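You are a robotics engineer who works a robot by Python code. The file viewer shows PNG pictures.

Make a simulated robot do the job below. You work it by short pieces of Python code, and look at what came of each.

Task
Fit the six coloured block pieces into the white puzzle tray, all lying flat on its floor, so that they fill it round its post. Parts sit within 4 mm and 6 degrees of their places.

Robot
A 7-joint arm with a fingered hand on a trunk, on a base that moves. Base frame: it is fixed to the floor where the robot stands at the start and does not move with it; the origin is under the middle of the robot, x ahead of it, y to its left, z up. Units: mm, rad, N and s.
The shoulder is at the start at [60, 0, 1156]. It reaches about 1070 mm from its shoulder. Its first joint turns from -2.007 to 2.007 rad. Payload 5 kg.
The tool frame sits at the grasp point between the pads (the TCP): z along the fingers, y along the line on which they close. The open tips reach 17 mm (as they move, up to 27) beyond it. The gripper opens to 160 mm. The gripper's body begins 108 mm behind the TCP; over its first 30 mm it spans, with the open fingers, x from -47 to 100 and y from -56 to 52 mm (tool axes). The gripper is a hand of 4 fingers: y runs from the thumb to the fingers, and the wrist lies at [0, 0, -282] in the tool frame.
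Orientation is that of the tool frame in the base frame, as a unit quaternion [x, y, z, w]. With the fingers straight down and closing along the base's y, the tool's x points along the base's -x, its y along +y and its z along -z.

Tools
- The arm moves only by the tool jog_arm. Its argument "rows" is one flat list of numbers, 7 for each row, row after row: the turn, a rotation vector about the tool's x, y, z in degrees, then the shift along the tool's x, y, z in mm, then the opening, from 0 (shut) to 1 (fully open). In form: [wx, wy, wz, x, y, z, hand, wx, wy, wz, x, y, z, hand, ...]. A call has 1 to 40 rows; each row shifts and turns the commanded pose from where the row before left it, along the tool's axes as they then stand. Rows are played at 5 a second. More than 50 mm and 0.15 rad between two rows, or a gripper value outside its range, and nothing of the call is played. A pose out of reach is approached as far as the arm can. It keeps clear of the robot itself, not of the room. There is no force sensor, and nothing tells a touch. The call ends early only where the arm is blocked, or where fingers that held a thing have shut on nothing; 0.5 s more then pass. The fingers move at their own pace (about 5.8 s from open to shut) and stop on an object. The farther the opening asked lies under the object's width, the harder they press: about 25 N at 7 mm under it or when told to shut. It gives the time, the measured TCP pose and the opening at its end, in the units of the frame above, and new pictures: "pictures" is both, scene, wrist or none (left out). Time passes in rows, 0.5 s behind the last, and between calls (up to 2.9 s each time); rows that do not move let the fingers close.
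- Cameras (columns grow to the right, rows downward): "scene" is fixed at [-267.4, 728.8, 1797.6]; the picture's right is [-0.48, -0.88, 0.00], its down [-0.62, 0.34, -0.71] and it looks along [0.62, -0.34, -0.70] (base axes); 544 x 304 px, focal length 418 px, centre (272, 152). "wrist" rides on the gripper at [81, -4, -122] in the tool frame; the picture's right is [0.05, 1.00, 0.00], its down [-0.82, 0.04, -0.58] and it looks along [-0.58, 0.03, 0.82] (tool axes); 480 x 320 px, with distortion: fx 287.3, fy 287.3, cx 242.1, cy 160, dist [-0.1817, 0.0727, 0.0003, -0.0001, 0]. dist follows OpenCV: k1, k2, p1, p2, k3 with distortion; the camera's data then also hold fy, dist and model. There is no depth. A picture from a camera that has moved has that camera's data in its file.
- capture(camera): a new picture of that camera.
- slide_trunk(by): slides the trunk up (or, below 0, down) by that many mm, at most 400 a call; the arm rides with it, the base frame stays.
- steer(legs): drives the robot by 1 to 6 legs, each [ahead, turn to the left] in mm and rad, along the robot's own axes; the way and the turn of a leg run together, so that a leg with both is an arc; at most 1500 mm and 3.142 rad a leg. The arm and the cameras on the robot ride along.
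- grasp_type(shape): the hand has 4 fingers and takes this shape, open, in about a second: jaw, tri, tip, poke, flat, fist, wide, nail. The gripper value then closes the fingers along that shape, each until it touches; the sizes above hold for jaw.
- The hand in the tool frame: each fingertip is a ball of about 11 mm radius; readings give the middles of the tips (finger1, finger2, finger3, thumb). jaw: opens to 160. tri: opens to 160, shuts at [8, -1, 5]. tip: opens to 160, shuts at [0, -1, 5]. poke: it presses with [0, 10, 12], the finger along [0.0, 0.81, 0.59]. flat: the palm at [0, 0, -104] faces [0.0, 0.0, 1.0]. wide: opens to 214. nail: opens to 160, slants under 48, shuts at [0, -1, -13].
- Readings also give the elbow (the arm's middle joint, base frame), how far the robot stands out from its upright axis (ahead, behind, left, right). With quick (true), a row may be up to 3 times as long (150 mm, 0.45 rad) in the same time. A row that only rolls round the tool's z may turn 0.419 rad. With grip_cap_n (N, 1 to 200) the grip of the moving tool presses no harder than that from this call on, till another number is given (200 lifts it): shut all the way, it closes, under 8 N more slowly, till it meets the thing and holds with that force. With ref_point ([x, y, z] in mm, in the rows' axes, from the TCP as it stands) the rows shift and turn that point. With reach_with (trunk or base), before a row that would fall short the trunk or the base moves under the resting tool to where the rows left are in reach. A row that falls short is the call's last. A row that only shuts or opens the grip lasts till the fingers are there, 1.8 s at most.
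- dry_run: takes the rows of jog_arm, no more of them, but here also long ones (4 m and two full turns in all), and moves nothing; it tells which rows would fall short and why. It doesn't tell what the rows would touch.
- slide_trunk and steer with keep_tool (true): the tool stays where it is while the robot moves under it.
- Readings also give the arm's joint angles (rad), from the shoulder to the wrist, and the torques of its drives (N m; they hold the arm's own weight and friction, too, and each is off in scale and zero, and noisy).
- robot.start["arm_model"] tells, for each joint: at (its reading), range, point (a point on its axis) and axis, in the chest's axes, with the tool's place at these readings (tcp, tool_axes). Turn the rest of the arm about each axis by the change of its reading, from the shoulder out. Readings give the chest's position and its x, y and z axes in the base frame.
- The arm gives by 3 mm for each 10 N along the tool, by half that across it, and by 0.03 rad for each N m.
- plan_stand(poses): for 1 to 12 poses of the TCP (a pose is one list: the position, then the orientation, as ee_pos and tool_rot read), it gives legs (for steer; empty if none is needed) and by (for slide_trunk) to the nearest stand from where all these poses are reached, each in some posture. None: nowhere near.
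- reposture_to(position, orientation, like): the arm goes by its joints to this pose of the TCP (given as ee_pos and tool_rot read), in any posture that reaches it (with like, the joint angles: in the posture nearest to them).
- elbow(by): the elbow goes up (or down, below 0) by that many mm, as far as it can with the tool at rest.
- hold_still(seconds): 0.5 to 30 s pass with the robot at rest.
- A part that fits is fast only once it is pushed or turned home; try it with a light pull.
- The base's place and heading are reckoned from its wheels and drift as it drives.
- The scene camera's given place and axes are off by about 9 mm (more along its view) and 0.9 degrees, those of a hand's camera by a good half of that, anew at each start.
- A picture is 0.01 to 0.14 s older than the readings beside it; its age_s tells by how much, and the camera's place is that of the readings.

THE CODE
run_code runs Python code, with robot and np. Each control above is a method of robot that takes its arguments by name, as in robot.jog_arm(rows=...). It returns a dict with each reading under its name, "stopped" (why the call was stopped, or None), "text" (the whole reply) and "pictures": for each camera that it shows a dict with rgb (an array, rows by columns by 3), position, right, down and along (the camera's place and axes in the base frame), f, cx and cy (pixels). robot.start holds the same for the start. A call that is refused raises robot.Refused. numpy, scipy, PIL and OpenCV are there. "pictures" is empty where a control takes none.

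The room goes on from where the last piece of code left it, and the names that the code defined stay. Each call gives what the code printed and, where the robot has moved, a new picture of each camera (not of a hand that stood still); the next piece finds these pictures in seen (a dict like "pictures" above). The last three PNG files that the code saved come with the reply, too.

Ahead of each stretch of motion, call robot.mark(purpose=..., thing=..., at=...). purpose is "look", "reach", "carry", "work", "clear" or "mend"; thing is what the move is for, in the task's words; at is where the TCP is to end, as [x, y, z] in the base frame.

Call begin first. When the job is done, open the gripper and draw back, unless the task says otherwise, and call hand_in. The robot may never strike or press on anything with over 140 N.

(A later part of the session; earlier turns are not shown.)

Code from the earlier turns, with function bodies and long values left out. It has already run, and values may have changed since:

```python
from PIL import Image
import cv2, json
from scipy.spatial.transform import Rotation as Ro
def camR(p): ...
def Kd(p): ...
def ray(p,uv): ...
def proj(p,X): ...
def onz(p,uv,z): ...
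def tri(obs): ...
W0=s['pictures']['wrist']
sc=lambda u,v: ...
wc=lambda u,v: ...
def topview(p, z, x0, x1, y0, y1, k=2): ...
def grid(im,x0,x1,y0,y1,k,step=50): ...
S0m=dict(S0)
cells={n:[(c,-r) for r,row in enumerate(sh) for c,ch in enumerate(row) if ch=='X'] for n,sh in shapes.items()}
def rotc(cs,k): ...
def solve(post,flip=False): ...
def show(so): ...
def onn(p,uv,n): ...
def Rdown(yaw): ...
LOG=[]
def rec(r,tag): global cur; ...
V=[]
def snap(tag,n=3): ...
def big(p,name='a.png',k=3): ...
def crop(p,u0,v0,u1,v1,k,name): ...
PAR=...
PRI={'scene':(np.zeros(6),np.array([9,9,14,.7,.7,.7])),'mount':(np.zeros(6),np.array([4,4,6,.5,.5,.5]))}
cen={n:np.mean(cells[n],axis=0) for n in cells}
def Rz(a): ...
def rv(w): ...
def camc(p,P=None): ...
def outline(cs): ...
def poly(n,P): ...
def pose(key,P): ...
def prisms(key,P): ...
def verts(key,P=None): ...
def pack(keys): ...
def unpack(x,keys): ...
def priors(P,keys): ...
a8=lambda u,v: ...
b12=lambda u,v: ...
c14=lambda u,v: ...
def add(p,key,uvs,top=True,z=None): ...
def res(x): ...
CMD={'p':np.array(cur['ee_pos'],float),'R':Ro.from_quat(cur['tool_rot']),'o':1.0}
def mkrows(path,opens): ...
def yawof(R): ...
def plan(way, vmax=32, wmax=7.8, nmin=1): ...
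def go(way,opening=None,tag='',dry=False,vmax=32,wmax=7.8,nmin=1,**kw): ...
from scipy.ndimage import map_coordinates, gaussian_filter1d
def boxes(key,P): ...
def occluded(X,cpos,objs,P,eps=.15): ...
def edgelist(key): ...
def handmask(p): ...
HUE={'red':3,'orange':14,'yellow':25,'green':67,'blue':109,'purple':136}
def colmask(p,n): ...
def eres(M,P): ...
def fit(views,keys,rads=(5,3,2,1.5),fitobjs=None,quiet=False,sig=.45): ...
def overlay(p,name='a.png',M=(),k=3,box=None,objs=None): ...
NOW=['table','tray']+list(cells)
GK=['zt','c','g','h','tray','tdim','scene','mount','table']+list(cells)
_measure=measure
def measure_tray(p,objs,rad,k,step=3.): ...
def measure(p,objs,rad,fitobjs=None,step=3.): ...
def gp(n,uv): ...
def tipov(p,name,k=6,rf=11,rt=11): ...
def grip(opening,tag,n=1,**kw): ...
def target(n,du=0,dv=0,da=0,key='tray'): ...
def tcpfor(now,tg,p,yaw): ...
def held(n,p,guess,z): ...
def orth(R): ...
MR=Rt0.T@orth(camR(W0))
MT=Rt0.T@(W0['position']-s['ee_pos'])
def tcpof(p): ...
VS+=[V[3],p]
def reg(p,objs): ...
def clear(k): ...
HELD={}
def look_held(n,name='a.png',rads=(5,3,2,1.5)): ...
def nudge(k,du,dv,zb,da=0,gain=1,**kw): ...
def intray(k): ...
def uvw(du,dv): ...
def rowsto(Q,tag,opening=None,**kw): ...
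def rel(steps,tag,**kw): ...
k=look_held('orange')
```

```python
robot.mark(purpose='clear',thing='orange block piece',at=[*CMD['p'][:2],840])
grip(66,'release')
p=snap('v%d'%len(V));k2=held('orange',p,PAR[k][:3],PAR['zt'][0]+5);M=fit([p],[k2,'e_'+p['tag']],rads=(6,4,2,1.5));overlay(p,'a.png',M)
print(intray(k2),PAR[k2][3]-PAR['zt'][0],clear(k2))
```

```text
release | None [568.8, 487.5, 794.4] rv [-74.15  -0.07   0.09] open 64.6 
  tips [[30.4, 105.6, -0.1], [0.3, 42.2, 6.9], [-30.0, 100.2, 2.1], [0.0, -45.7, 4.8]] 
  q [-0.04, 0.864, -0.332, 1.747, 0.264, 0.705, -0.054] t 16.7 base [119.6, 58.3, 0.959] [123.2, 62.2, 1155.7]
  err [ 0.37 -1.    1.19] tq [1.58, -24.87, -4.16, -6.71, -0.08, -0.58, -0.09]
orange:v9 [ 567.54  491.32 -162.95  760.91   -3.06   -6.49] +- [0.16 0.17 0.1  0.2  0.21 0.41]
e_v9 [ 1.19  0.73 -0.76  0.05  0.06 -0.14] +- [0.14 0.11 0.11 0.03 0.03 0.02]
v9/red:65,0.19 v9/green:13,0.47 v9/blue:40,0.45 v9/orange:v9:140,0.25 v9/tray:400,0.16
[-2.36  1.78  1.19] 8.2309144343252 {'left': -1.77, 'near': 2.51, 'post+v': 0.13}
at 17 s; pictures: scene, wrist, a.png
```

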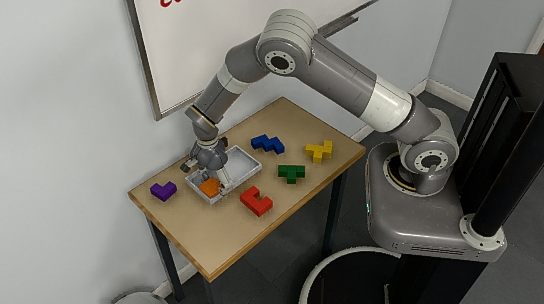

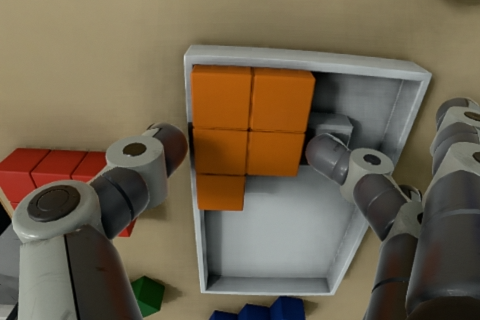

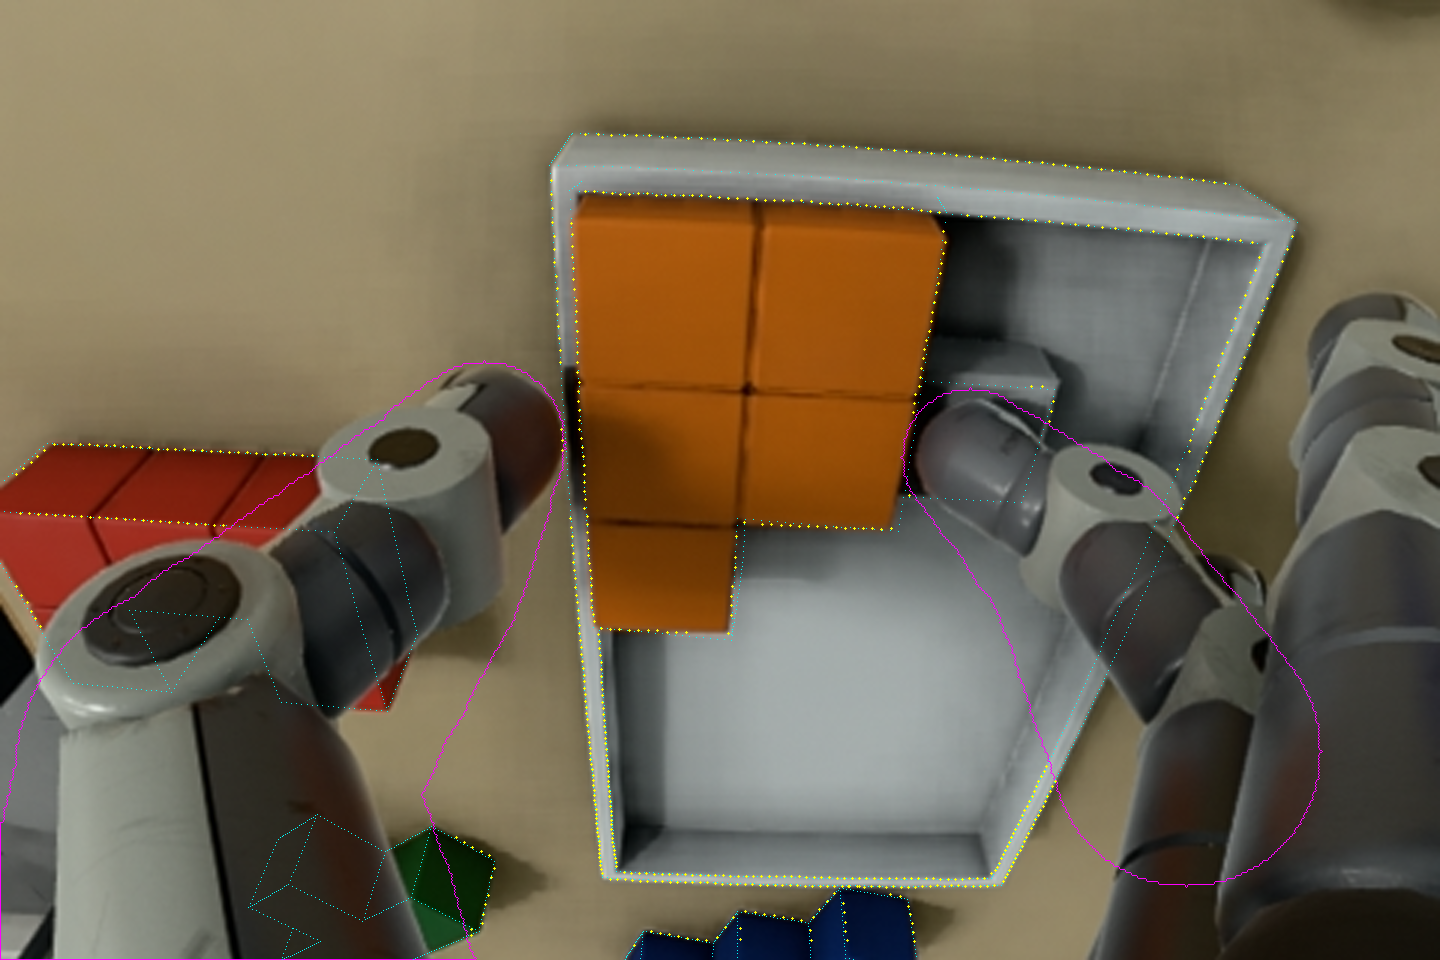

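```python
def settle(n,p,guess,name='a.png'):
    ki=n+':in';PAR[ki]=np.array(guess[:3],float)
    if n in NOW: NOW[NOW.index(n)]=ki
    reg(p,NOW);M=fit([p],[ki,'e_'+p['tag']],rads=(4,3,2,1.5));overlay(p,name,M);print(intray(ki),clear(ki))
settle('orange',p,PAR[k],'b.png')
G=gp('red',(.5,-1));print(G)
x,y,z=CMD['p']
robot.mark(purpose='clear',thing='orange block piece',at=[540,462,845])
go([[x,y,835,CMD['yaw']],[540,462,845,-74.3]],tag='rise')
robot.mark(purpose='reach',thing='red block piece',at=[G[0],G[1],781])
rec(robot.grasp_type(shape='jaw'),'jaw');CMD['o']=1
go([[G[0],G[1],840,PAR['red'][2]],[G[0],G[1],812,PAR['red'][2]]],opening=104,tag='to red',vmax=20)
p=snap('v%d'%len(V));reg(p,NOW);M=fit([p],['e_'+p['tag'],'orange:in']);overlay(p,'a.png',M);print(intray('orange:in'))
```

```text
orange:in [ 565.83  488.78 -164.23] +- [0.07 0.07 0.09]
e_v9 [ 1.1   0.69 -1.06  0.02  0.02 -0.12] +- [0.15 0.11 0.11 0.03 0.04 0.02]
v9/orange:in:153,0.47 v9/red:64,0.17 v9/green:14,0.51 v9/blue:41,0.47 v9/tray:402,0.17
[-0.39 -0.56 -0.08] {'left': 0.83, 'near': 0.62, 'post+v': 2.66}
[460.79 394.52 752.68]
rise | None [541.4, 459.5, 844.7] rv [-74.06   0.07  -0.09] open 65.6 
  tips [[29.9, 120.5, -10.6], [0.2, 43.9, 7.3], [-30.5, 121.9, -11.4], [0.0, -45.7, 4.8]] 
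  q [-0.077, 0.702, -0.365, 1.901, 0.227, 0.714, -0.054] t 18.2 base [119.6, 58.3, 0.959] [123.5, 62.5, 1155.7]
  cmd [540.  462.  845.  -74.3] err [ 1.4 -2.5 -0.3] rows 5 tq [1.14, -23.2, -4.19, -7.7, -0.16, -0.19, -0.04]
jaw | None [541.5, 459.6, 844.5] rv [-74.06   0.14  -0.18] open 159.9 
  tips [[29.6, 90.6, 6.3], [-0.1, 89.5, 6.8], [-30.2, 92.0, 6.5], [0.1, -89.2, 6.3]] 
  q [-0.077, 0.703, -0.365, 1.899, 0.225, 0.716, -0.054] t 19.1 base [119.6, 58.3, 0.959] [123.5, 62.4, 1155.7]
to red | None [461.8, 395.2, 811.7] rv [-74.47   0.14  -0.18] open 103.2 
  tips [[30.1, 61.9, 5.7], [-0.3, 61.8, 5.7], [-30.4, 62.2, 5.6], [0.6, -65.0, 4.4]] 
  q [-0.054, 0.623, -0.286, 2.213, 0.37, 0.424, -0.051] t 21.4 base [119.6, 58.3, 0.959] [123.5, 62.3, 1155.7]
  cmd [460.79 394.52 812.   -74.39] err [ 1.01  0.68 -0.3 ] rows 9 tq [1.63, -20.56, -2.29, -5.03, -0.02, -0.34, -0.18]
e_v10 [-0.66  1.64 -0.36 -0.07  0.11 -0.04] +- [0.15 0.1  0.13 0.03 0.04 0.02]
orange:in [ 565.95  489.65 -163.53] +- [0.14 0.31 0.17]
v10/orange:in:56,0.25 v10/red:224,0.17 v10/green:125,0.21 v10/yellow:32,0.31 v10/blue:74,0.28 v10/tray:38,0.15
[-1.19 -0.21  0.62]
at 21 s; pictures: scene, wrist, b.png, a.png
```

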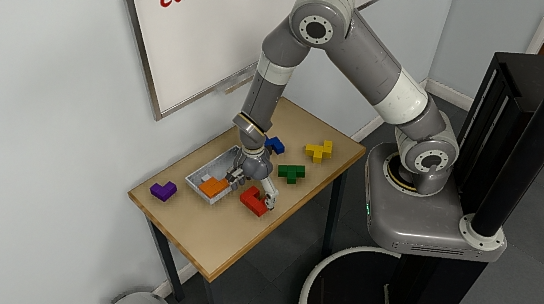

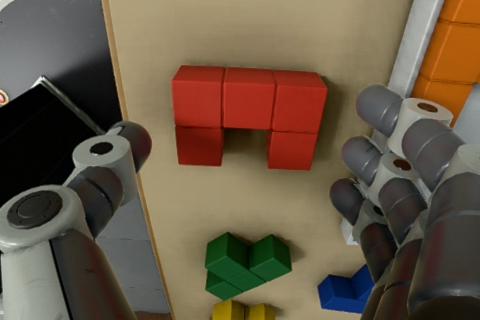

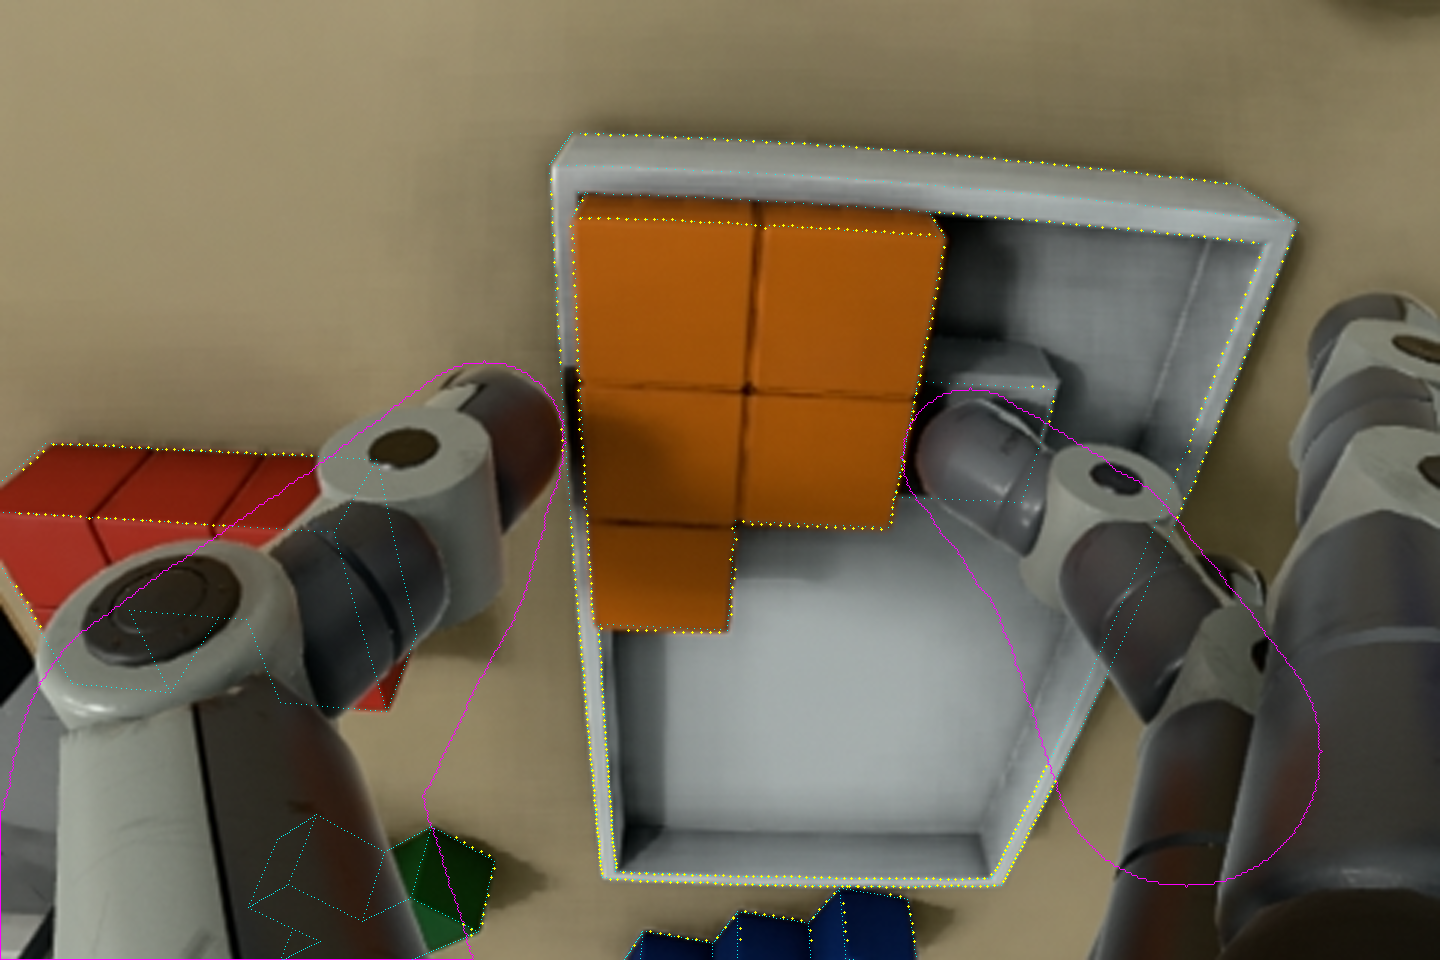

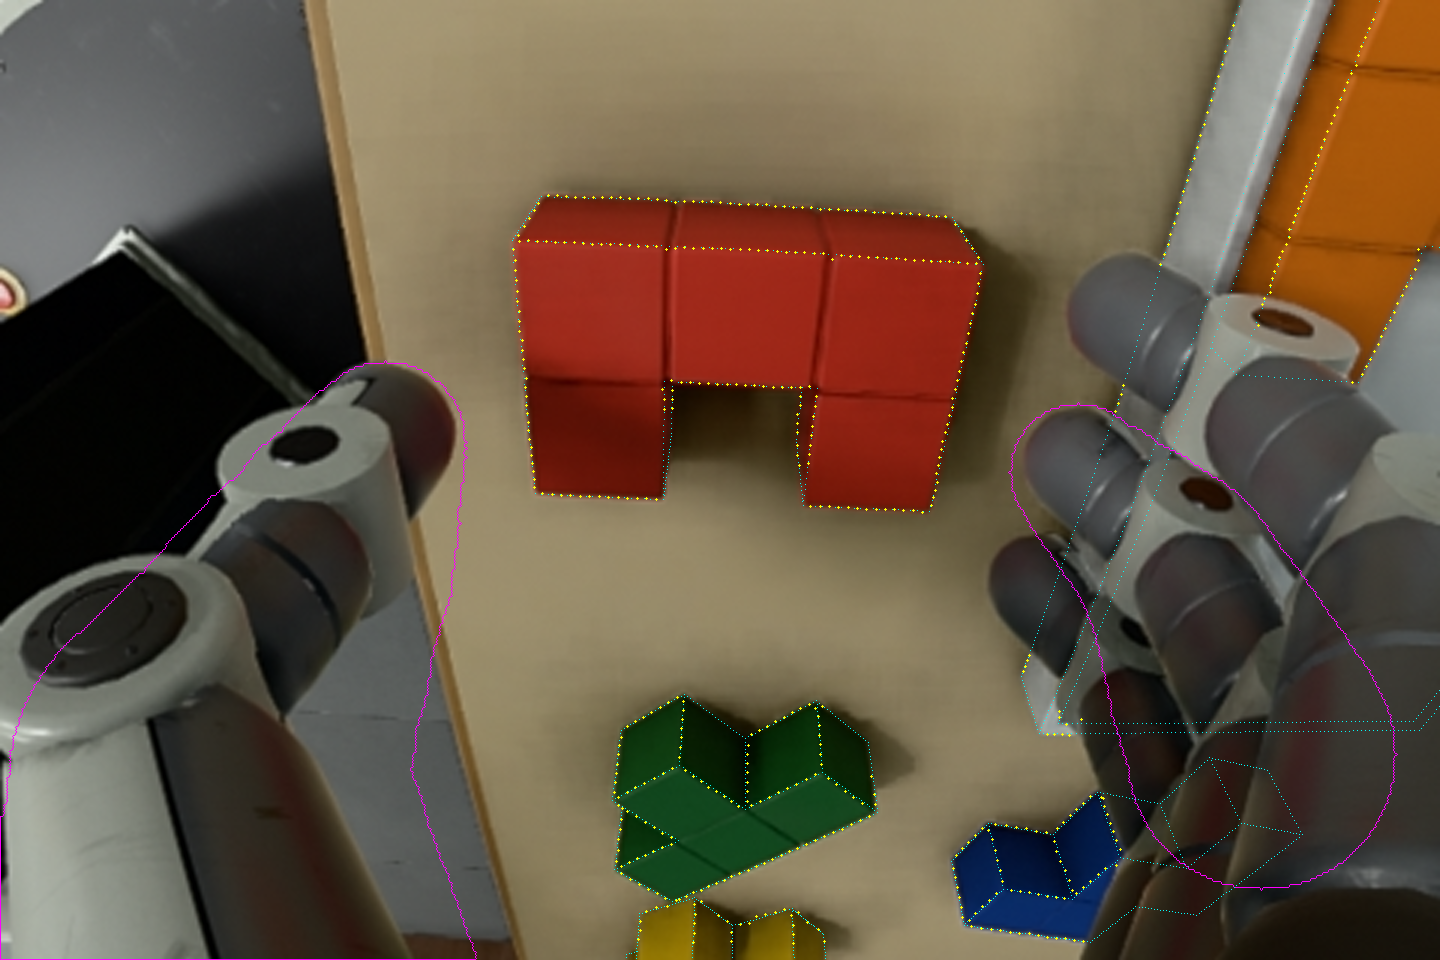

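```python
def handmask(p):
    M=np.zeros(p['rgb'].shape[:2],np.uint8)
    if 'dist' not in p: return M>0
    T=np.array(p['read']['fingertips']);c=camc(dict(p,tag='',position=MT,right=MR[:,0],down=MR[:,1],along=MR[:,2]))
    def cap(pts):
        for (a,ra),(b,rb) in zip(pts[:-1],pts[1:]):
            for t in np.linspace(0,1,14):
                X=np.array(a)*(1-t)+np.array(b)*t;d=X-c['position'];z=d@c['along']
                if z<15 or z/np.linalg.norm(d)<.6: continue
                uv=proj(c,X)[0];cv2.circle(M,(int(uv[0]),int(uv[1])),int(287*(ra*(1-t)+rb*t)/z)+1,1,-1)
    for f in T[:3]: cap([(f+[1,0,0],12),([f[0],f[1]*.78+26,f[2]-24],14),([f[0],f[1]*.5+40,-56],15)])
    th=T[3];cap([(th,14),([0,th[1]*.7-18,-26],18),([0,th[1]*.1-57,-66],23),([0,-40,-110],22)])
    return M>0
VS+=[V[9],V[10]];PRI['tdim'][1][3]=2
def gfit(extra=()):
    ks=[]
    for q in VS:
        for o in q['objs']:
            if o not in GK and o not in ks: ks.append(o)
    M=fit(VS,GK+['e_'+q['tag'] for q in VS if 'dist' in q]+ks,rads=(2,1.5),quiet=True)
    for k in GK+[k for k in ks if ':in' in k]:print(k,PAR[k])
    return M
M=gfit();print(intray('orange:in'),clear('orange:in'))
def toolcam(p): return camc(dict(p,tag='',position=MT,right=MR[:,0],down=MR[:,1],along=MR[:,2]))
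def tipov(p,name,k=6):
    im=cv2.resize(p['rgb'],None,fx=k,fy=k,interpolation=cv2.INTER_CUBIC);c=toolcam(p)
    for i,rr in enumerate((10.7,10.7,10.7,12.3)):
        X=np.array(p['read']['fingertips'][i]);d=X-c['position'];L=np.linalg.norm(d);d/=L;a=np.cross(d,[0,0,1]);a/=np.linalg.norm(a);b=np.cross(d,a);t=np.linspace(0,6.28,90)[:,None]
        for u,v in (proj(c,X+rr/np.sqrt(1-(rr/L)**2)*(a*np.cos(t)+b*np.sin(t)))+.5)*k: cv2.circle(im,(int(u),int(v)),1,(255,255,0),-1)
    Image.fromarray(np.hstack([im[70*k:230*k,80*k:180*k],im[70*k:230*k,310*k:430*k]])).save(name)
tipov(V[10],'a.png');print(toolcam(p)['position'],MT)
def truetcp(p):
    c=camc(p);tc=toolcam(p);R=camR(c)@camR(tc).T;return np.r_[c['position']-R@tc['position'],(Ro.from_matrix(R)*Ro.from_quat([0,1,0,0]).inv()).as_euler('zyx',degrees=True)]
for q in VS[2:]:print(q['tag'],truetcp(q),q['read']['ee_pos'])
```

```text
zt [752.68]
c [29.97]
g [0.56]
h [27.61]
tray [615.39 434.17 -73.98]
tdim [ 0.66  4.56 22.61  6.21 13.52 22.99]
scene [-10.01  -1.69  -5.99  -0.82   0.11  -0.4 ]
mount [-2.29 -2.53 -1.88 -0.17 -0.4  -0.28]
purple [635.26 634.63 -64.04]
orange [ 411.28  517.92 -125.07]
red [459.47 396.98 -74.19]
green [ 508.92  237.73 -120.28]
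yellow [ 548.37   99.6  -128.84]
blue [666.11 242.13 -90.34]
orange:in [ 564.74  489.01 -163.81]
[-0.75 -0.57  0.17] {'left': 0.37, 'near': 0.53, 'post+v': 2.53}
[  85.23   -6.44 -122.48] [  82.2   -4.  -122.4]
v0 [ 517.85  442.72 1077.93   54.98    0.32    0.21] [516.6, 441.4, 1078.8]
v1 [464.06 480.52 948.41   9.83   0.11   0.01] [462.3, 479.8, 949.1]
v2 [416.19 519.81 824.62 -34.96   0.02  -0.11] [414.5, 520.4, 824.4]
v3 [416.63 518.58 778.05 -34.82   0.2   -0.19] [415.9, 518.6, 777.4]
v5 [572.86 483.3  809.05 -73.55   0.16  -0.14] [572.9, 484.1, 809.1]
v9 [568.95 486.87 794.32 -74.02  -0.09  -0.08] [568.8, 487.5, 794.4]
v10 [461.19 394.98 811.71 -74.44   0.07  -0.07] [461.8, 395.2, 811.7]
at 21 s; pictures: a.png
```

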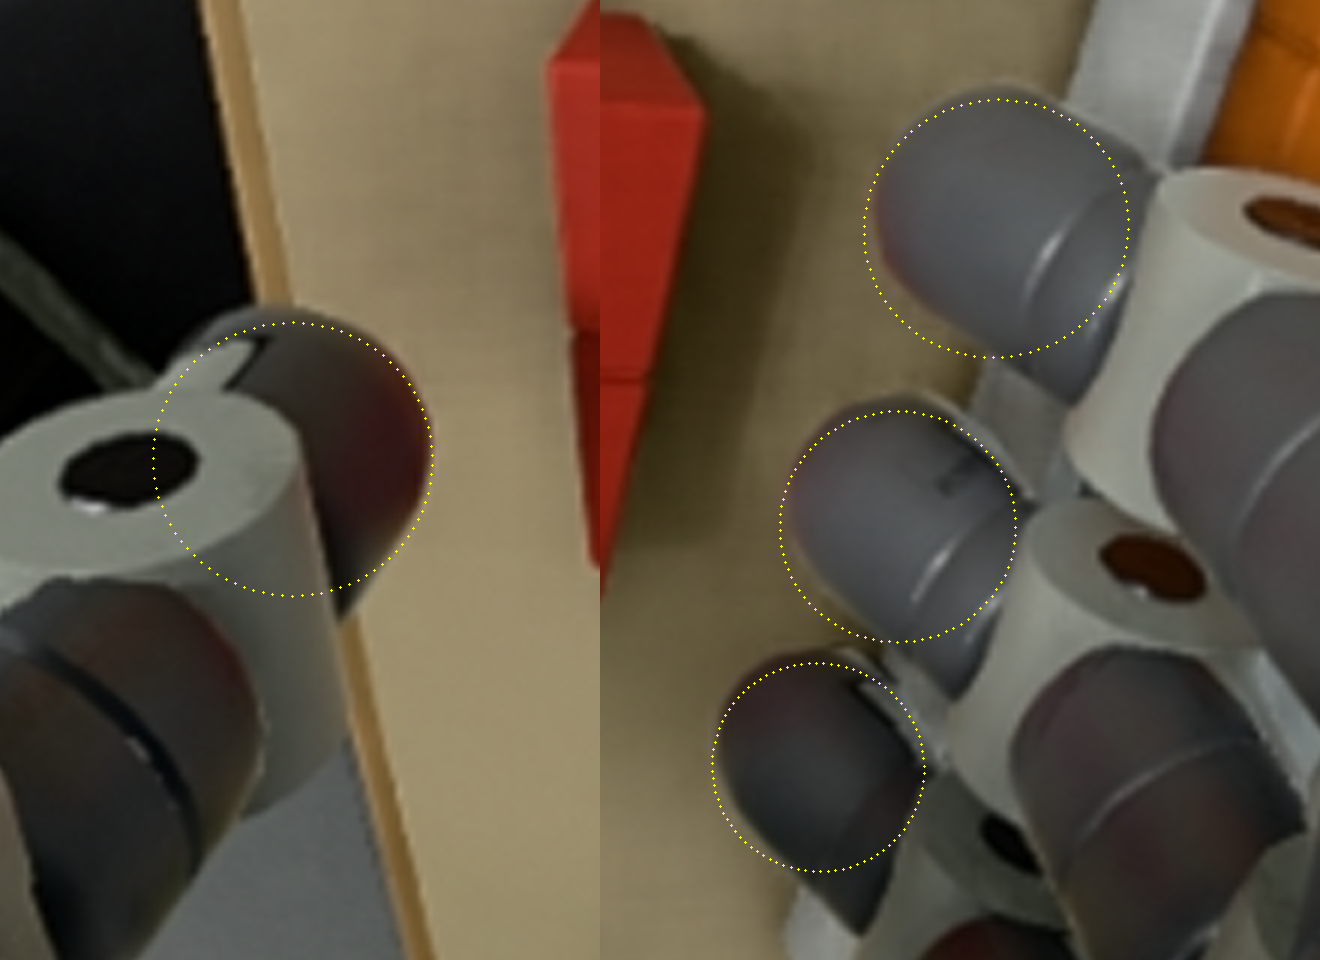

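```python
G=gp('red',(.5,-1));tt=truetcp(V[10]);print(G,tt)
e=tt[:2]-CMD['p'][:2]
go([[G[0]-e[0]*.7,G[1]-e[1]*.7,782.3,PAR['red'][2]]],tag='down',vmax=18)
grip(79,'close',grip_cap_n=12)
def look_grasp(n):
    p=snap('v%d'%len(V));k=held(n,p,PAR[n],PAR['zt'][0]);PRI[k]=(PAR[k].copy(),np.array([5,5,5,.5,.5,.5]));M=fit([p],[k,'e_'+p['tag']],rads=(6,4,2,1.5));overlay(p,'a.png',M);HELD['last']=(p,k);print(PAR[n],truetcp(p));return k
k=look_grasp('red')
```

```text
[460.29 394.1  752.68] [461.19 394.98 811.71 -74.44   0.07  -0.07]
down | None [460.9, 394.7, 781.4] rv [-74.47   0.14  -0.18] open 103.2 
  tips [[30.1, 61.9, 5.7], [-0.3, 61.8, 5.7], [-30.4, 62.2, 5.6], [0.6, -65.0, 4.4]] 
  q [-0.002, 0.693, -0.229, 2.201, 0.424, 0.347, -0.066] t 22.5 base [119.6, 58.3, 0.959] [123.6, 62.3, 1155.7]
  cmd [460.01 393.78 782.3  -74.19] err [ 0.89  0.92 -0.9 ] rows 4 tq [1.56, -21.36, -2.16, -4.16, -0.03, -0.34, -0.14]
close | None [461.0, 394.8, 781.7] rv [-74.47   0.16  -0.02] open 85.3 
  tips [[30.2, 50.8, 5.9], [-0.1, 51.0, 6.5], [-30.1, 50.9, 6.5], [0.3, -56.8, 5.6]] 
  q [-0.002, 0.691, -0.229, 2.201, 0.422, 0.347, -0.066] t 23.8 base [119.6, 58.3, 0.959] [123.5, 62.4, 1155.7]
  err [ 0.99  1.02 -0.6 ] tq [0.68, -21.12, -2.53, -4.1, -0.05, -0.23, -0.06]
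red:v11 [457.09 396.9  -74.69 752.93   0.17   0.24] +- [0.2  0.27 0.12 0.21 0.13 0.2 ]
e_v11 [-0.28 -0.29  0.95 -0.18 -0.04 -0.03] +- [0.29 0.37 0.23 0.06 0.07 0.05]
v11/orange:in:25,0.20 v11/green:118,0.25 v11/blue:17,0.21 v11/red:v11:212,0.15 v11/tray:21,0.96
[459.47 396.98 -74.19] [460.68 393.84 782.34 -74.49   0.08  -0.15]
at 24 s; pictures: scene, wrist, a.png
```

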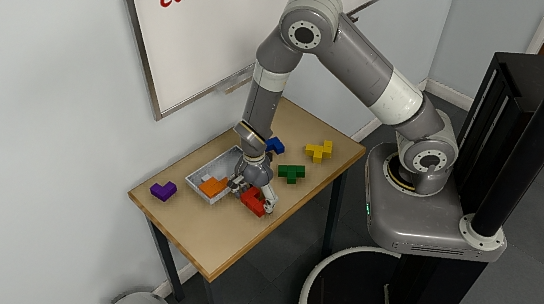

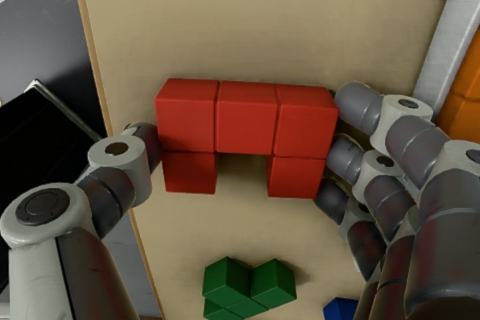

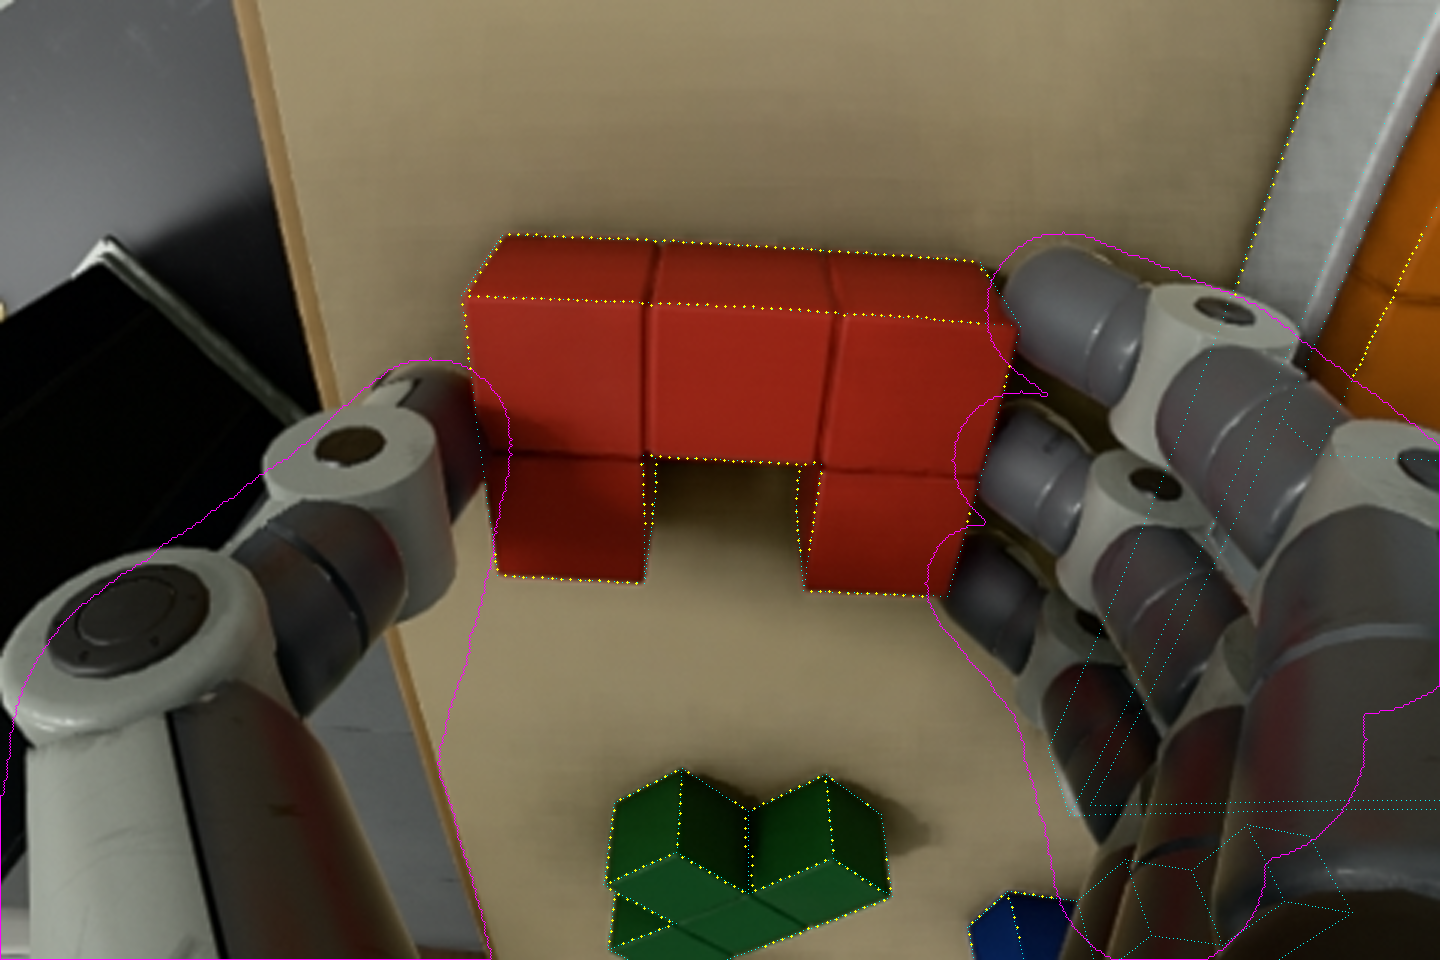

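```python
nrm=Rz(PAR['tray'][2])[:,1];tan=-Rz(PAR['tray'][2])[:,0];print('tray n,t',PAR['tray'][:2]@nrm[:2],PAR['tray'][:2]@tan[:2])
cS,c0,cW=camc(S0m),camc(V[0]),camc(W0)
nt=lambda X:np.c_[np.atleast_2d(X)@nrm,np.atleast_2d(X)@tan,np.atleast_2d(X)[:,2]]
s6=lambda u,v:np.array([120+u/6-.5,90+v/6-.5])
X,e=tri([(cS,s6(224,188)),(c0,wc(479,740))]);print('board corner',nt(X),e)
X,e=tri([(cS,s6(249,135)),(c0,wc(428,755))]);print('board inner corner',nt(X),e)
print('base',nt(onz(cW,[wc(310,388),wc(845,263)],0)),nt(onz(c0,[wc(950,440),wc(1185,650)],0)))
for n in (800,820,840,860):
    print(n,'ledge',onn(cS,[wc(676,281),wc(1073,57)],n).ravel(),'wrist',onn(cW,[wc(430,930),wc(1110,850),wc(700,950),wc(1100,878)],n).ravel())
SC=robot.capture(camera='scene')['pictures']['scene']
Ls=[r for t,r in LOG if t=='drive'][0]['pictures']['scene']
im=cv2.resize(Ls['rgb'],None,fx=7,fy=7,interpolation=cv2.INTER_CUBIC);Rr=Ro.from_quat(V[0]['read']['tool_rot'])
for x in(80,100,120):
    for z in(-100,-120,-140,-160):
        u,v=(proj(cS,Rr.apply([x,-4,z])+V[0]['read']['ee_pos'])[0]+.5)*7;cv2.circle(im,(int(u),int(v)),2,(0,255,255),-1)
Image.fromarray(im[0:160*7,180*7:300*7]).save('a.png')
```

```text
tray n,t 711.3170900964258 247.4437187175316
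board corner [[880.61 353.83 951.31]] [array([0.02, 0.04]), array([-0.06,  0.08])]
board inner corner [[882.67 332.44 971.46]] [array([0.14, 0.38]), array([-0.58,  0.75])]
base [[  889.89 -1071.16     0.  ]
 [  886.79  -179.34     0.  ]] [[ 885.58 1009.49    0.  ]
 [ 875.28 1801.62    0.  ]]
800 ledge [ 146.02  990.73 -535.96  994.  ] wrist [-489.16  989.71 -137.26  987.43 -338.2  1010.75 -146.   1000.62]
820 ledge [ 131.03  971.63 -566.97  974.98] wrist [-502.27  979.1  -132.68  976.71 -343.73 1001.2  -141.86  990.56]
840 ledge [ 116.05  952.54 -597.98  955.97] wrist [-515.38  968.5  -128.11  965.99 -349.25  991.65 -137.72  980.5 ]
860 ledge [ 101.07  933.45 -628.99  936.95] wrist [-528.5   957.89 -123.53  955.26 -354.78  982.1  -133.59  970.44]
at 24 s; pictures: a.png
```

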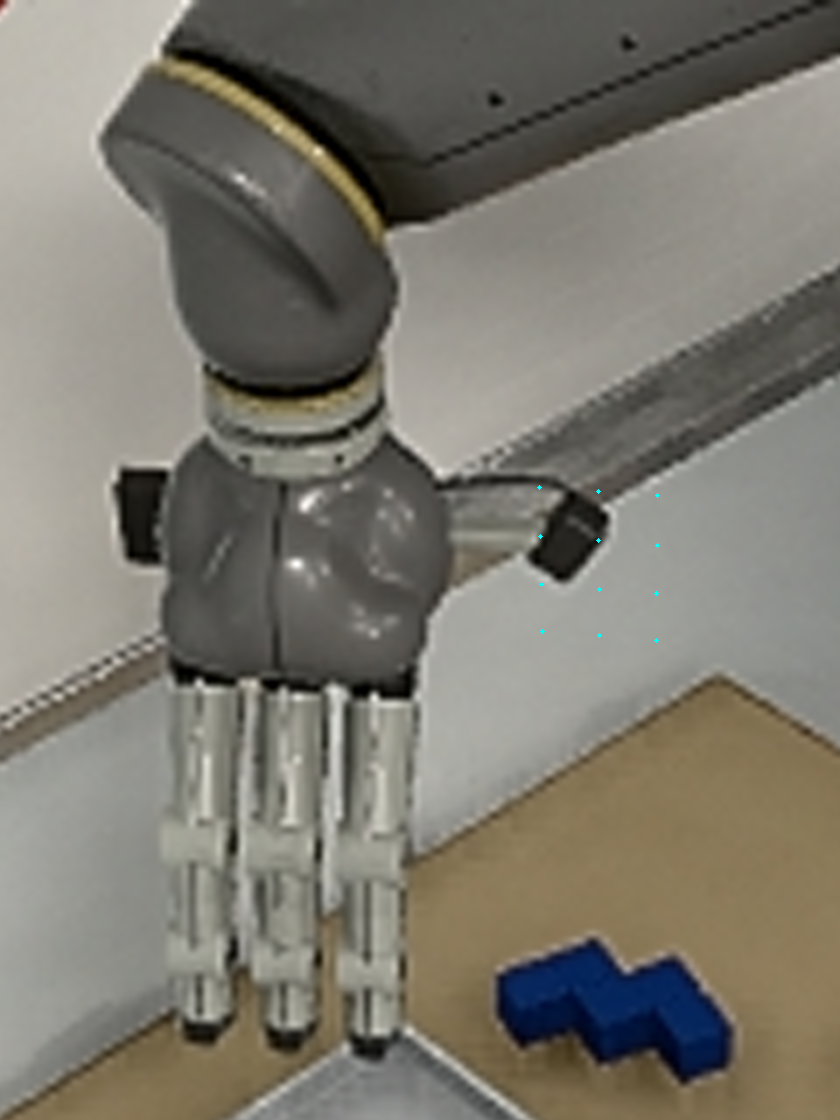

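```python
def carry(n,du,dv,zb,lift=54,via=None,pref=None):
    p0,k0=HELD['last'];tt=truetcp(p0);T=tcpfor(PAR[k0],target(n,du,dv),tt,CMD['yaw']+((tt[3]-CMD['yaw']+180)%360-180));x,y,z=CMD['p']
    if pref is not None: T[:2]-=pref
    robot.mark(purpose='carry',thing=n+' block piece',at=[T[0],T[1],z+14])
    way=[[x,y,z+lift-2,CMD['yaw']]]+(via or [])+[[T[0],T[1],z+lift,T[2]],[T[0],T[1],z+zb,T[2]]]
    d=go(way,dry=True,vmax=26)
    if not d.startswith('every'): print(d);return
    return go(way,tag='carry',vmax=26)
carry('red',0,.2,39,lift=58,pref=np.array([.9,-1.2]))
k=look_held('red',rads=(7,5,3,2,1.5))
```

```text
carry | None [627.3, 496.4, 820.4] rv [-163.79   -0.36   -0.06] open 84.4 
  tips [[30.0, 50.0, 5.6], [0.1, 50.3, 6.1], [-30.1, 50.9, 6.5], [0.6, -57.3, 4.0]] 
  q [-0.232, 1.028, -0.74, 1.569, 0.56, 1.031, 1.147] t 27.5 base [119.6, 58.3, 0.959] [123.8, 63.0, 1155.4]
  cmd [ 626.81  498.52  821.3  -163.78] err [ 0.49 -2.12 -0.9 ] rows 16 tq [1.12, -27.88, -9.19, -6.97, -0.11, -0.32, -0.07]
red:v12 [ 630.27  499.28 -164.48  791.26    1.59   -1.57] +- [0.12 0.1  0.11 0.2  0.22 0.13]
e_v12 [-1.79 -0.69 -1.14 -0.11  0.11 -0.1 ] +- [0.18 0.23 0.15 0.06 0.06 0.03]
v12/purple:72,0.41 v12/orange:in:69,0.26 v12/red:v12:199,0.28 v12/tray:203,0.12
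  in tray du,dv,da [ 1.47 -0.7  -0.5 ] bottom over table 38.6 tilt [ 1.59 -1.57] {'left': 2.4, 'far': 1.55, 'post+u': 0.58, 'post-v': 1.23, 'post-u': 3.21, 'orange-v': 1.17}
at 28 s; pictures: scene, wrist, a.png
```

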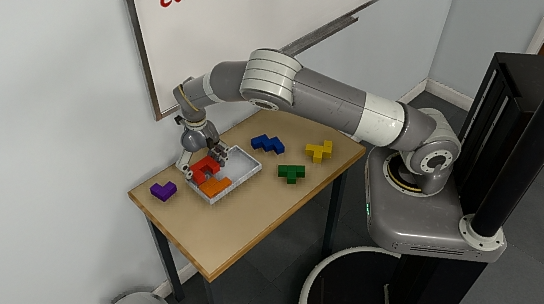

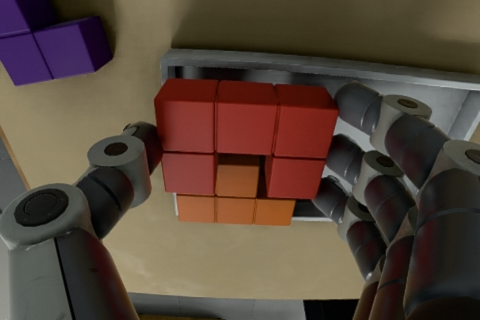

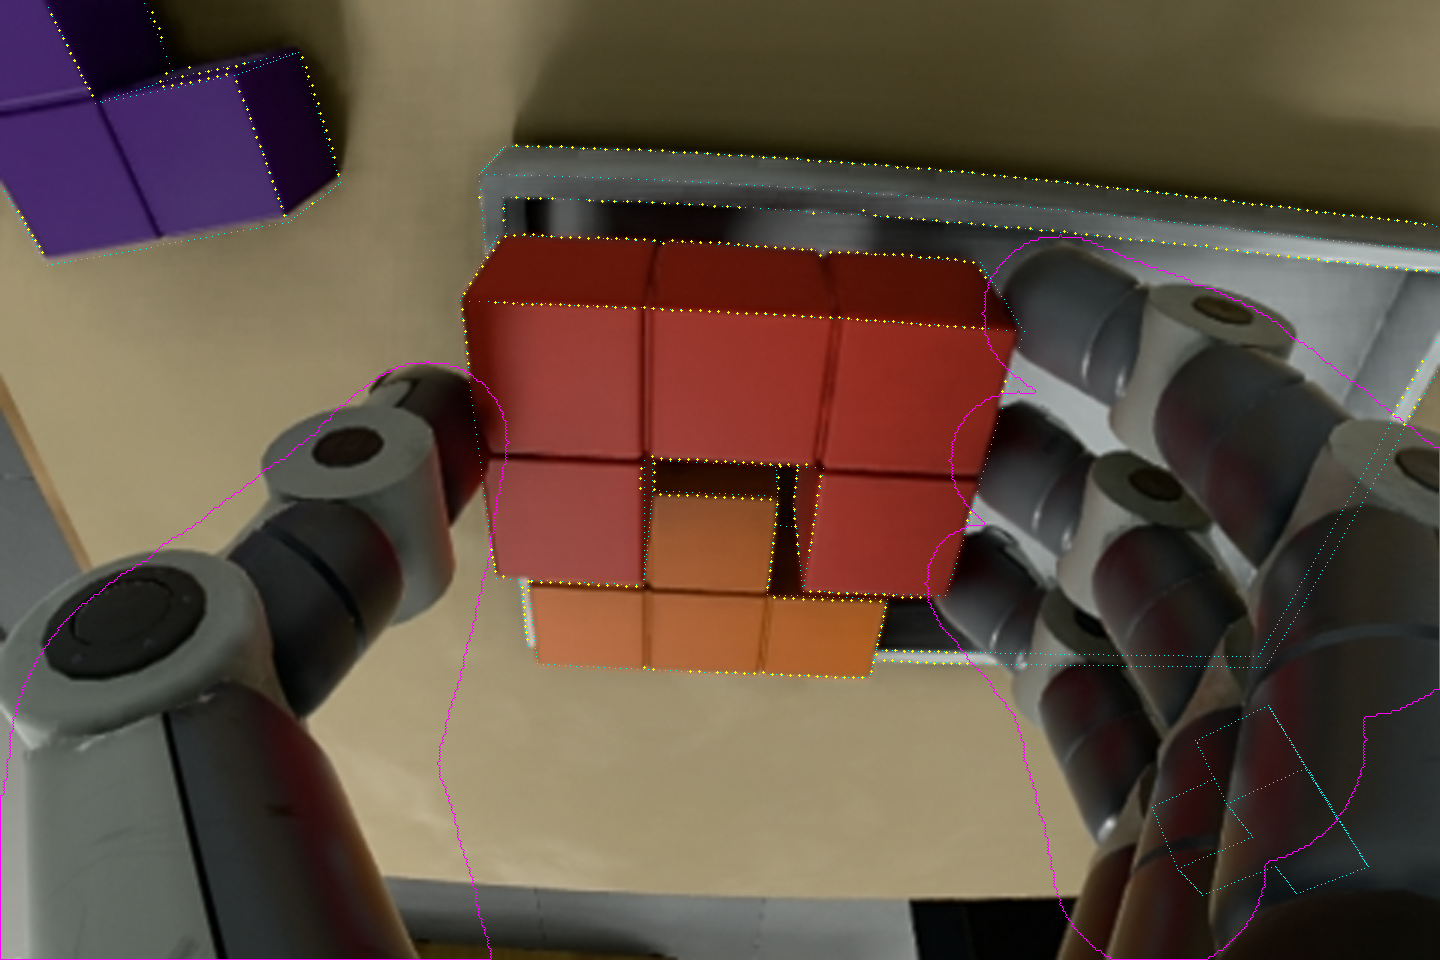

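```python
PAR['rb']=np.array([1.]);PRI['rb']=(np.array([1.]),np.array([.3]));GK.append('rb')
def grooves(n,P):
    cs=set(cells[n]);c=P['c'][0];h=P['h'][0];g=P['g'][0];L=[];dp=.45
    for u,v in cells[n]:
        o=(np.array([u,v])-cen[n])*c
        for d in((1,0),(0,1)):
            if (u+d[0],v+d[1]) in cs:
                d=np.array(d);e=d[::-1];m=o+d*c/2;L+=[[*(m-e*(c/2-1)),h-dp],[*(m+e*(c/2-1)),h-dp]]
    return np.array(L)
def allv(k,P):
    n=k.split(':')[0]
    if n not in HUE: return verts(k,P)
    R,t=pose(k,P);return np.vstack([verts(k,P),grooves(n,P)@R.T+t])
def measure_groove(p,objs,rad,k):
    c=camc(p);im=p['rgb'].astype(float);H,W=im.shape[:2];hm=handmask(p);Y=im@[.299,.587,.114];Vx=allv(k,PAR);n0=len(verts(k));I=[];T=[]
    for i in range(n0,len(Vx),2):
        if not 20<(Vx[i]-c['position'])@c['along']<330: continue
        L=min(100,np.linalg.norm(np.diff(proj(c,Vx[[i,i+1]]),axis=0)))
        if L>10: t=np.linspace(3/L,1-3/L,int(L/3));I+=[i]*len(t);T+=list(t)
    if not I:return []
    I=np.array(I);J=I+1;T=np.array(T)[:,None];X=Vx[I]*(1-T)+Vx[J]*T;D=Vx[J]-Vx[I];D/=np.linalg.norm(D,axis=1)[:,None]
    uv=proj(c,X);tg=proj(c,X+D*.5)-uv;tg/=np.linalg.norm(tg,axis=1)[:,None];nn=np.c_[-tg[:,1],tg[:,0]]
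    d=X-c['position'];ok=(d@c['along']/np.linalg.norm(d,axis=1)>.62)&(uv[:,0]>4)&(uv[:,0]<W-5)&(uv[:,1]>4)&(uv[:,1]<H-5)&~occluded(X+[0,0,.5],c['position'],objs,PAR)
    ui=np.clip(uv.round().astype(int),0,[W-1,H-1]);ok&=~hm[ui[:,1],ui[:,0]];idx=np.where(ok)[0]
    if len(idx)==0:return []
    ss=np.arange(-rad-3,rad+3.01,.25)
    pr=sum(map_coordinates(Y,[(uv[idx,a,None]+nn[idx,a,None]*ss+tg[idx,a,None]*w) for a in(1,0)],order=3,mode='nearest') for w in(-1,0,1))/3
    G=gaussian_filter1d(pr-pr.mean(1)[:,None],3,axis=1,order=2)*16;Gw=G*np.exp(-.5*(ss/(rad*.9))**2)
    pk=np.zeros_like(G,bool);pk[:,1:-1]=(G[:,1:-1]>G[:,:-2])&(G[:,1:-1]>=G[:,2:]);pk[:,abs(ss)>rad]=False
    m=(Gw*pk).argmax(1);ar=np.arange(len(m));good=pk[ar,m]&(G[ar,m]>2);m=np.clip(m,1,len(ss)-2)
    a,b,cc=G[ar,m-1],G[ar,m],G[ar,m+1];off=ss[m]+.25*.5*(a-cc)/(a-2*b+cc-1e-9);idx=idx[good]
    return [dict(p=p,k=k,I=I[idx],J=J[idx],T=T[idx],n=nn[idx],uv=uv[idx]+nn[idx]*off[good,None],w=.7*np.minimum(1,b[good]/6),bv=0)] if len(idx) else []
def bevel(m):
    c=camc(m['p']);k=m['k'];R,t=pose(k,PAR);Vx=verts(k);X=Vx[m['I']]*(1-m['T'])+Vx[m['J']]*m['T'];D=Vx[m['J']]-Vx[m['I']];D/=np.linalg.norm(D,axis=1)[:,None];up=R[:,2]
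    n=4 if k=='tray' else len(Vx)//2;I=m['I'];vert=abs(D@up)>.9;top=(I//n)%2==0
    A=np.cross(D,up);B=np.where(top[:,None],up,-up)*1.
    nx=I//n*n+(I+1)%n;pv=I//n*n+(I-1)%n
    for Z,dd in((A,Vx[nx]-Vx[I]),(B,Vx[I]-Vx[pv])): Z[vert]=np.cross(dd/np.linalg.norm(dd,axis=1)[:,None],up)[vert]
    v=c['position']-X;sil=((A*v).sum(1)>0)!=((B*v).sum(1)>0);N=np.cross(D,v);N/=np.linalg.norm(N,axis=1)[:,None];N*=np.sign((N*(A+B)).sum(1))[:,None]
    dX=np.where(sil[:,None],N-A-B,-.3*(A+B));m['bv']=((proj(c,X+dX)-proj(c,X))*m['n']).sum(1)
    m['w']=m['w']*np.where(sil,1,.3);return m
def colmask(p,n):
    h=cv2.cvtColor(p['rgb'],cv2.COLOR_RGB2HSV).astype(int);dh=abs((h[...,0]-HUE[n]+90)%180-90)
    return (dh<{'red':8,'orange':5,'yellow':6}.get(n,16))&(h[...,1]>{'orange':115,'yellow':135}.get(n,100))
def measure(p,objs,rad,fitobjs=None,step=3.):
    fo=objs if fitobjs is None else fitobjs;pcs=[k for k in fo if k.split(':')[0] in HUE]
    M=(_measure(p,objs,rad,pcs,step) if pcs else [])+[m for k in fo if k.startswith('tray') for m in measure_tray(p,objs,rad,k)]
    return [bevel(m) for m in M]+[m for k in pcs for m in measure_groove(p,objs,rad,k)]
def eres(M,P):
    C={};VV={};o=[]
    for m in M:
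        if id(m['p']) not in C:C[id(m['p'])]=camc(m['p'],P)
        if m['k'] not in VV:VV[m['k']]=allv(m['k'],P)
        Vx=VV[m['k']];o.append(((proj(C[id(m['p'])],Vx[m['I']]*(1-m['T'])+Vx[m['J']]*m['T'])-m['uv'])*m['n']).sum(1)+m['bv']*P['rb'][0])
    return o
import time;t0=time.time()
VS+=[V[11],V[12]];M=gfit();print(time.time()-t0)
print(PAR['red:v11'],PAR[k],PAR['e_v12'],intray(k),clear(k),intray('orange:in'),clear('orange:in'));overlay(V[12],'a.png',M)
```

```text
zt [752.6]
c [29.95]
g [0.32]
h [29.26]
tray [616.29 434.28 -73.94]
tdim [ 0.69  4.85 24.51  6.47 14.16 24.21]
scene [-9.62 -1.02 -6.4  -0.76  0.08 -0.33]
mount [-2.05 -1.93 -2.27 -0.26 -0.37 -0.26]
purple [636.59 634.93 -63.79]
orange [ 411.81  518.12 -125.15]
red [460.08 397.14 -74.2 ]
green [ 509.64  237.97 -120.46]
yellow [ 549.    100.12 -128.73]
blue [666.97 241.75 -90.62]
rb [1.84]
orange:in [ 565.5   488.96 -163.85]
31.263786792755127
[457.67 396.56 -74.38 752.68   0.31  -0.34] [ 631.38  499.33 -164.51  792.02    1.15   -0.35] [-0.44 -0.12 -0.64 -0.07  0.08 -0.04] [ 1.57 -0.45 -0.57] {'left': 2.26, 'far': 1.02, 'post+u': -0.41, 'post-v': 0.55, 'post-u': 2.38, 'orange-v': 1.08} [-0.7  -0.73  0.09] {'left': 0.26, 'near': 0.21, 'post+v': 1.83}
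at 28 s; pictures: a.png
```

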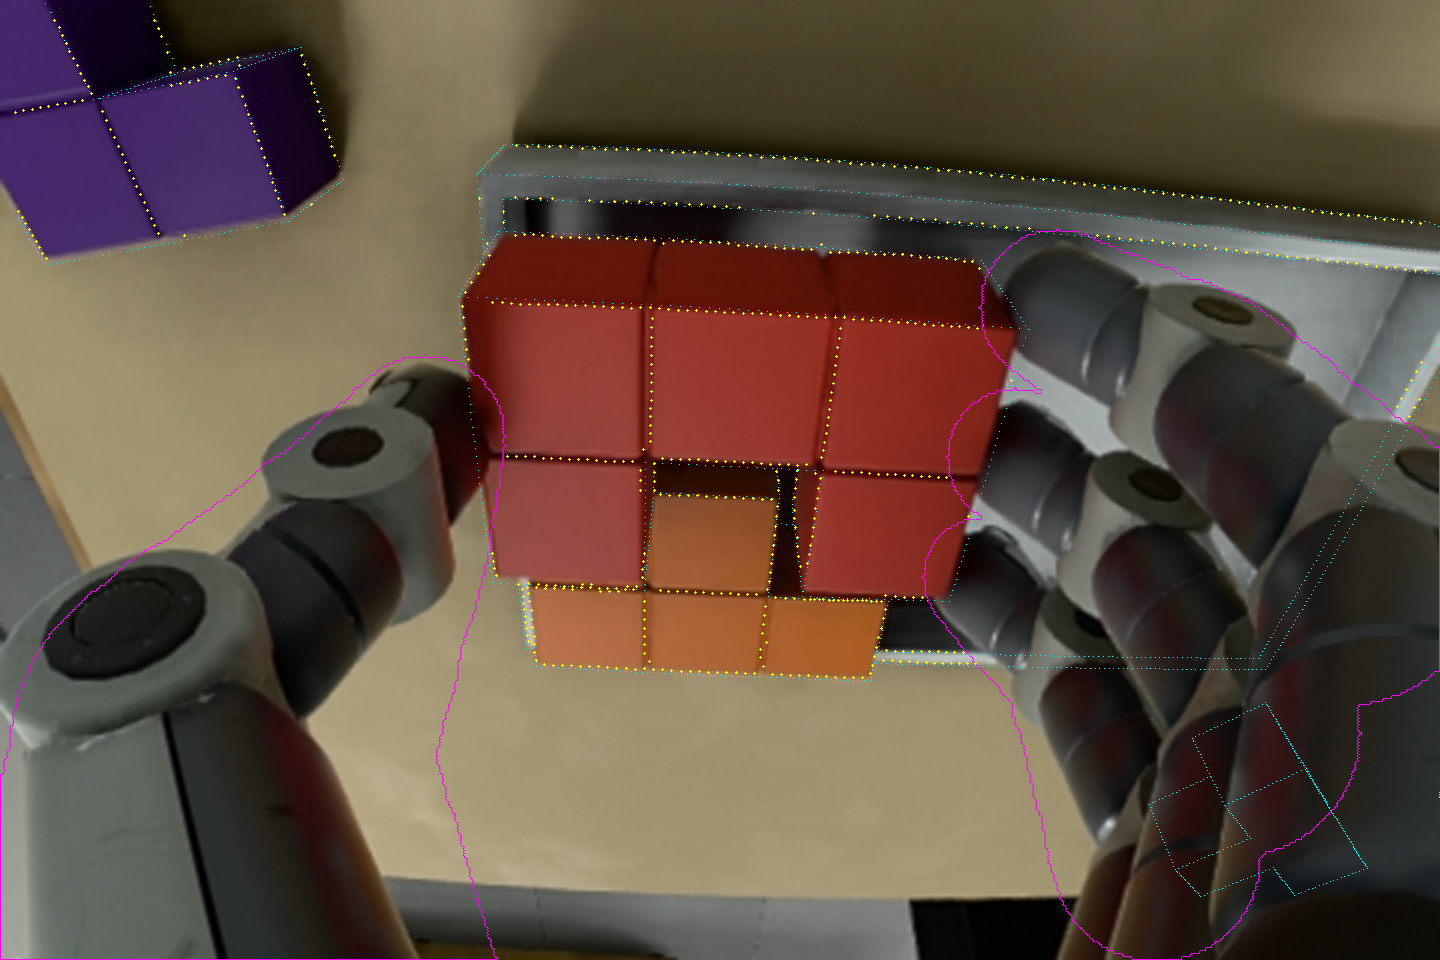

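```python
nudge(k,0,0,26.7,gain=.8,nmin=3)
k=look_held('red',rads=(4,3,2,1.5))
```

```text
nudge | None [627.1, 496.9, 808.5] rv [-163.2    -0.23    0.03] open 84.3 
  tips [[30.0, 50.0, 5.6], [0.1, 50.3, 6.1], [-30.1, 50.9, 6.5], [0.6, -57.3, 4.0]] 
  q [-0.225, 1.047, -0.726, 1.562, 0.578, 1.014, 1.143] t 28.5 base [119.6, 58.3, 0.959] [124.0, 62.8, 1155.4]
  cmd [ 626.83  499.79  808.58 -163.32] err [ 0.27 -2.89 -0.08] rows 3 tq [1.28, -27.05, -8.07, -7.02, -0.35, -0.15, -0.19]
red:v13 [ 630.93  501.35 -163.37  779.49   -0.02   -1.5 ] +- [0.1  0.09 0.09 0.18 0.16 0.16]
e_v13 [-1.2   0.45 -0.44  0.03  0.06  0.02] +- [0.16 0.23 0.17 0.06 0.06 0.03]
v13/purple:84,0.64 v13/orange:in:99,0.11 v13/red:v13:191,0.13 v13/tray:198,0.15 v13/purple:22,0.13 v13/orange:in:48,0.43 v13/green:2,0.22 v13/red:v13:61,0.15
  in tray du,dv,da [-0.5  -0.33  0.57] bottom over table 26.9 tilt [-0.02 -1.5 ] {'left': 0.24, 'far': 0.9, 'post+u': 1.31, 'post-v': 0.67, 'post-u': 0.67, 'orange-v': 0.67}
at 28 s; pictures: scene, wrist, a.png
```

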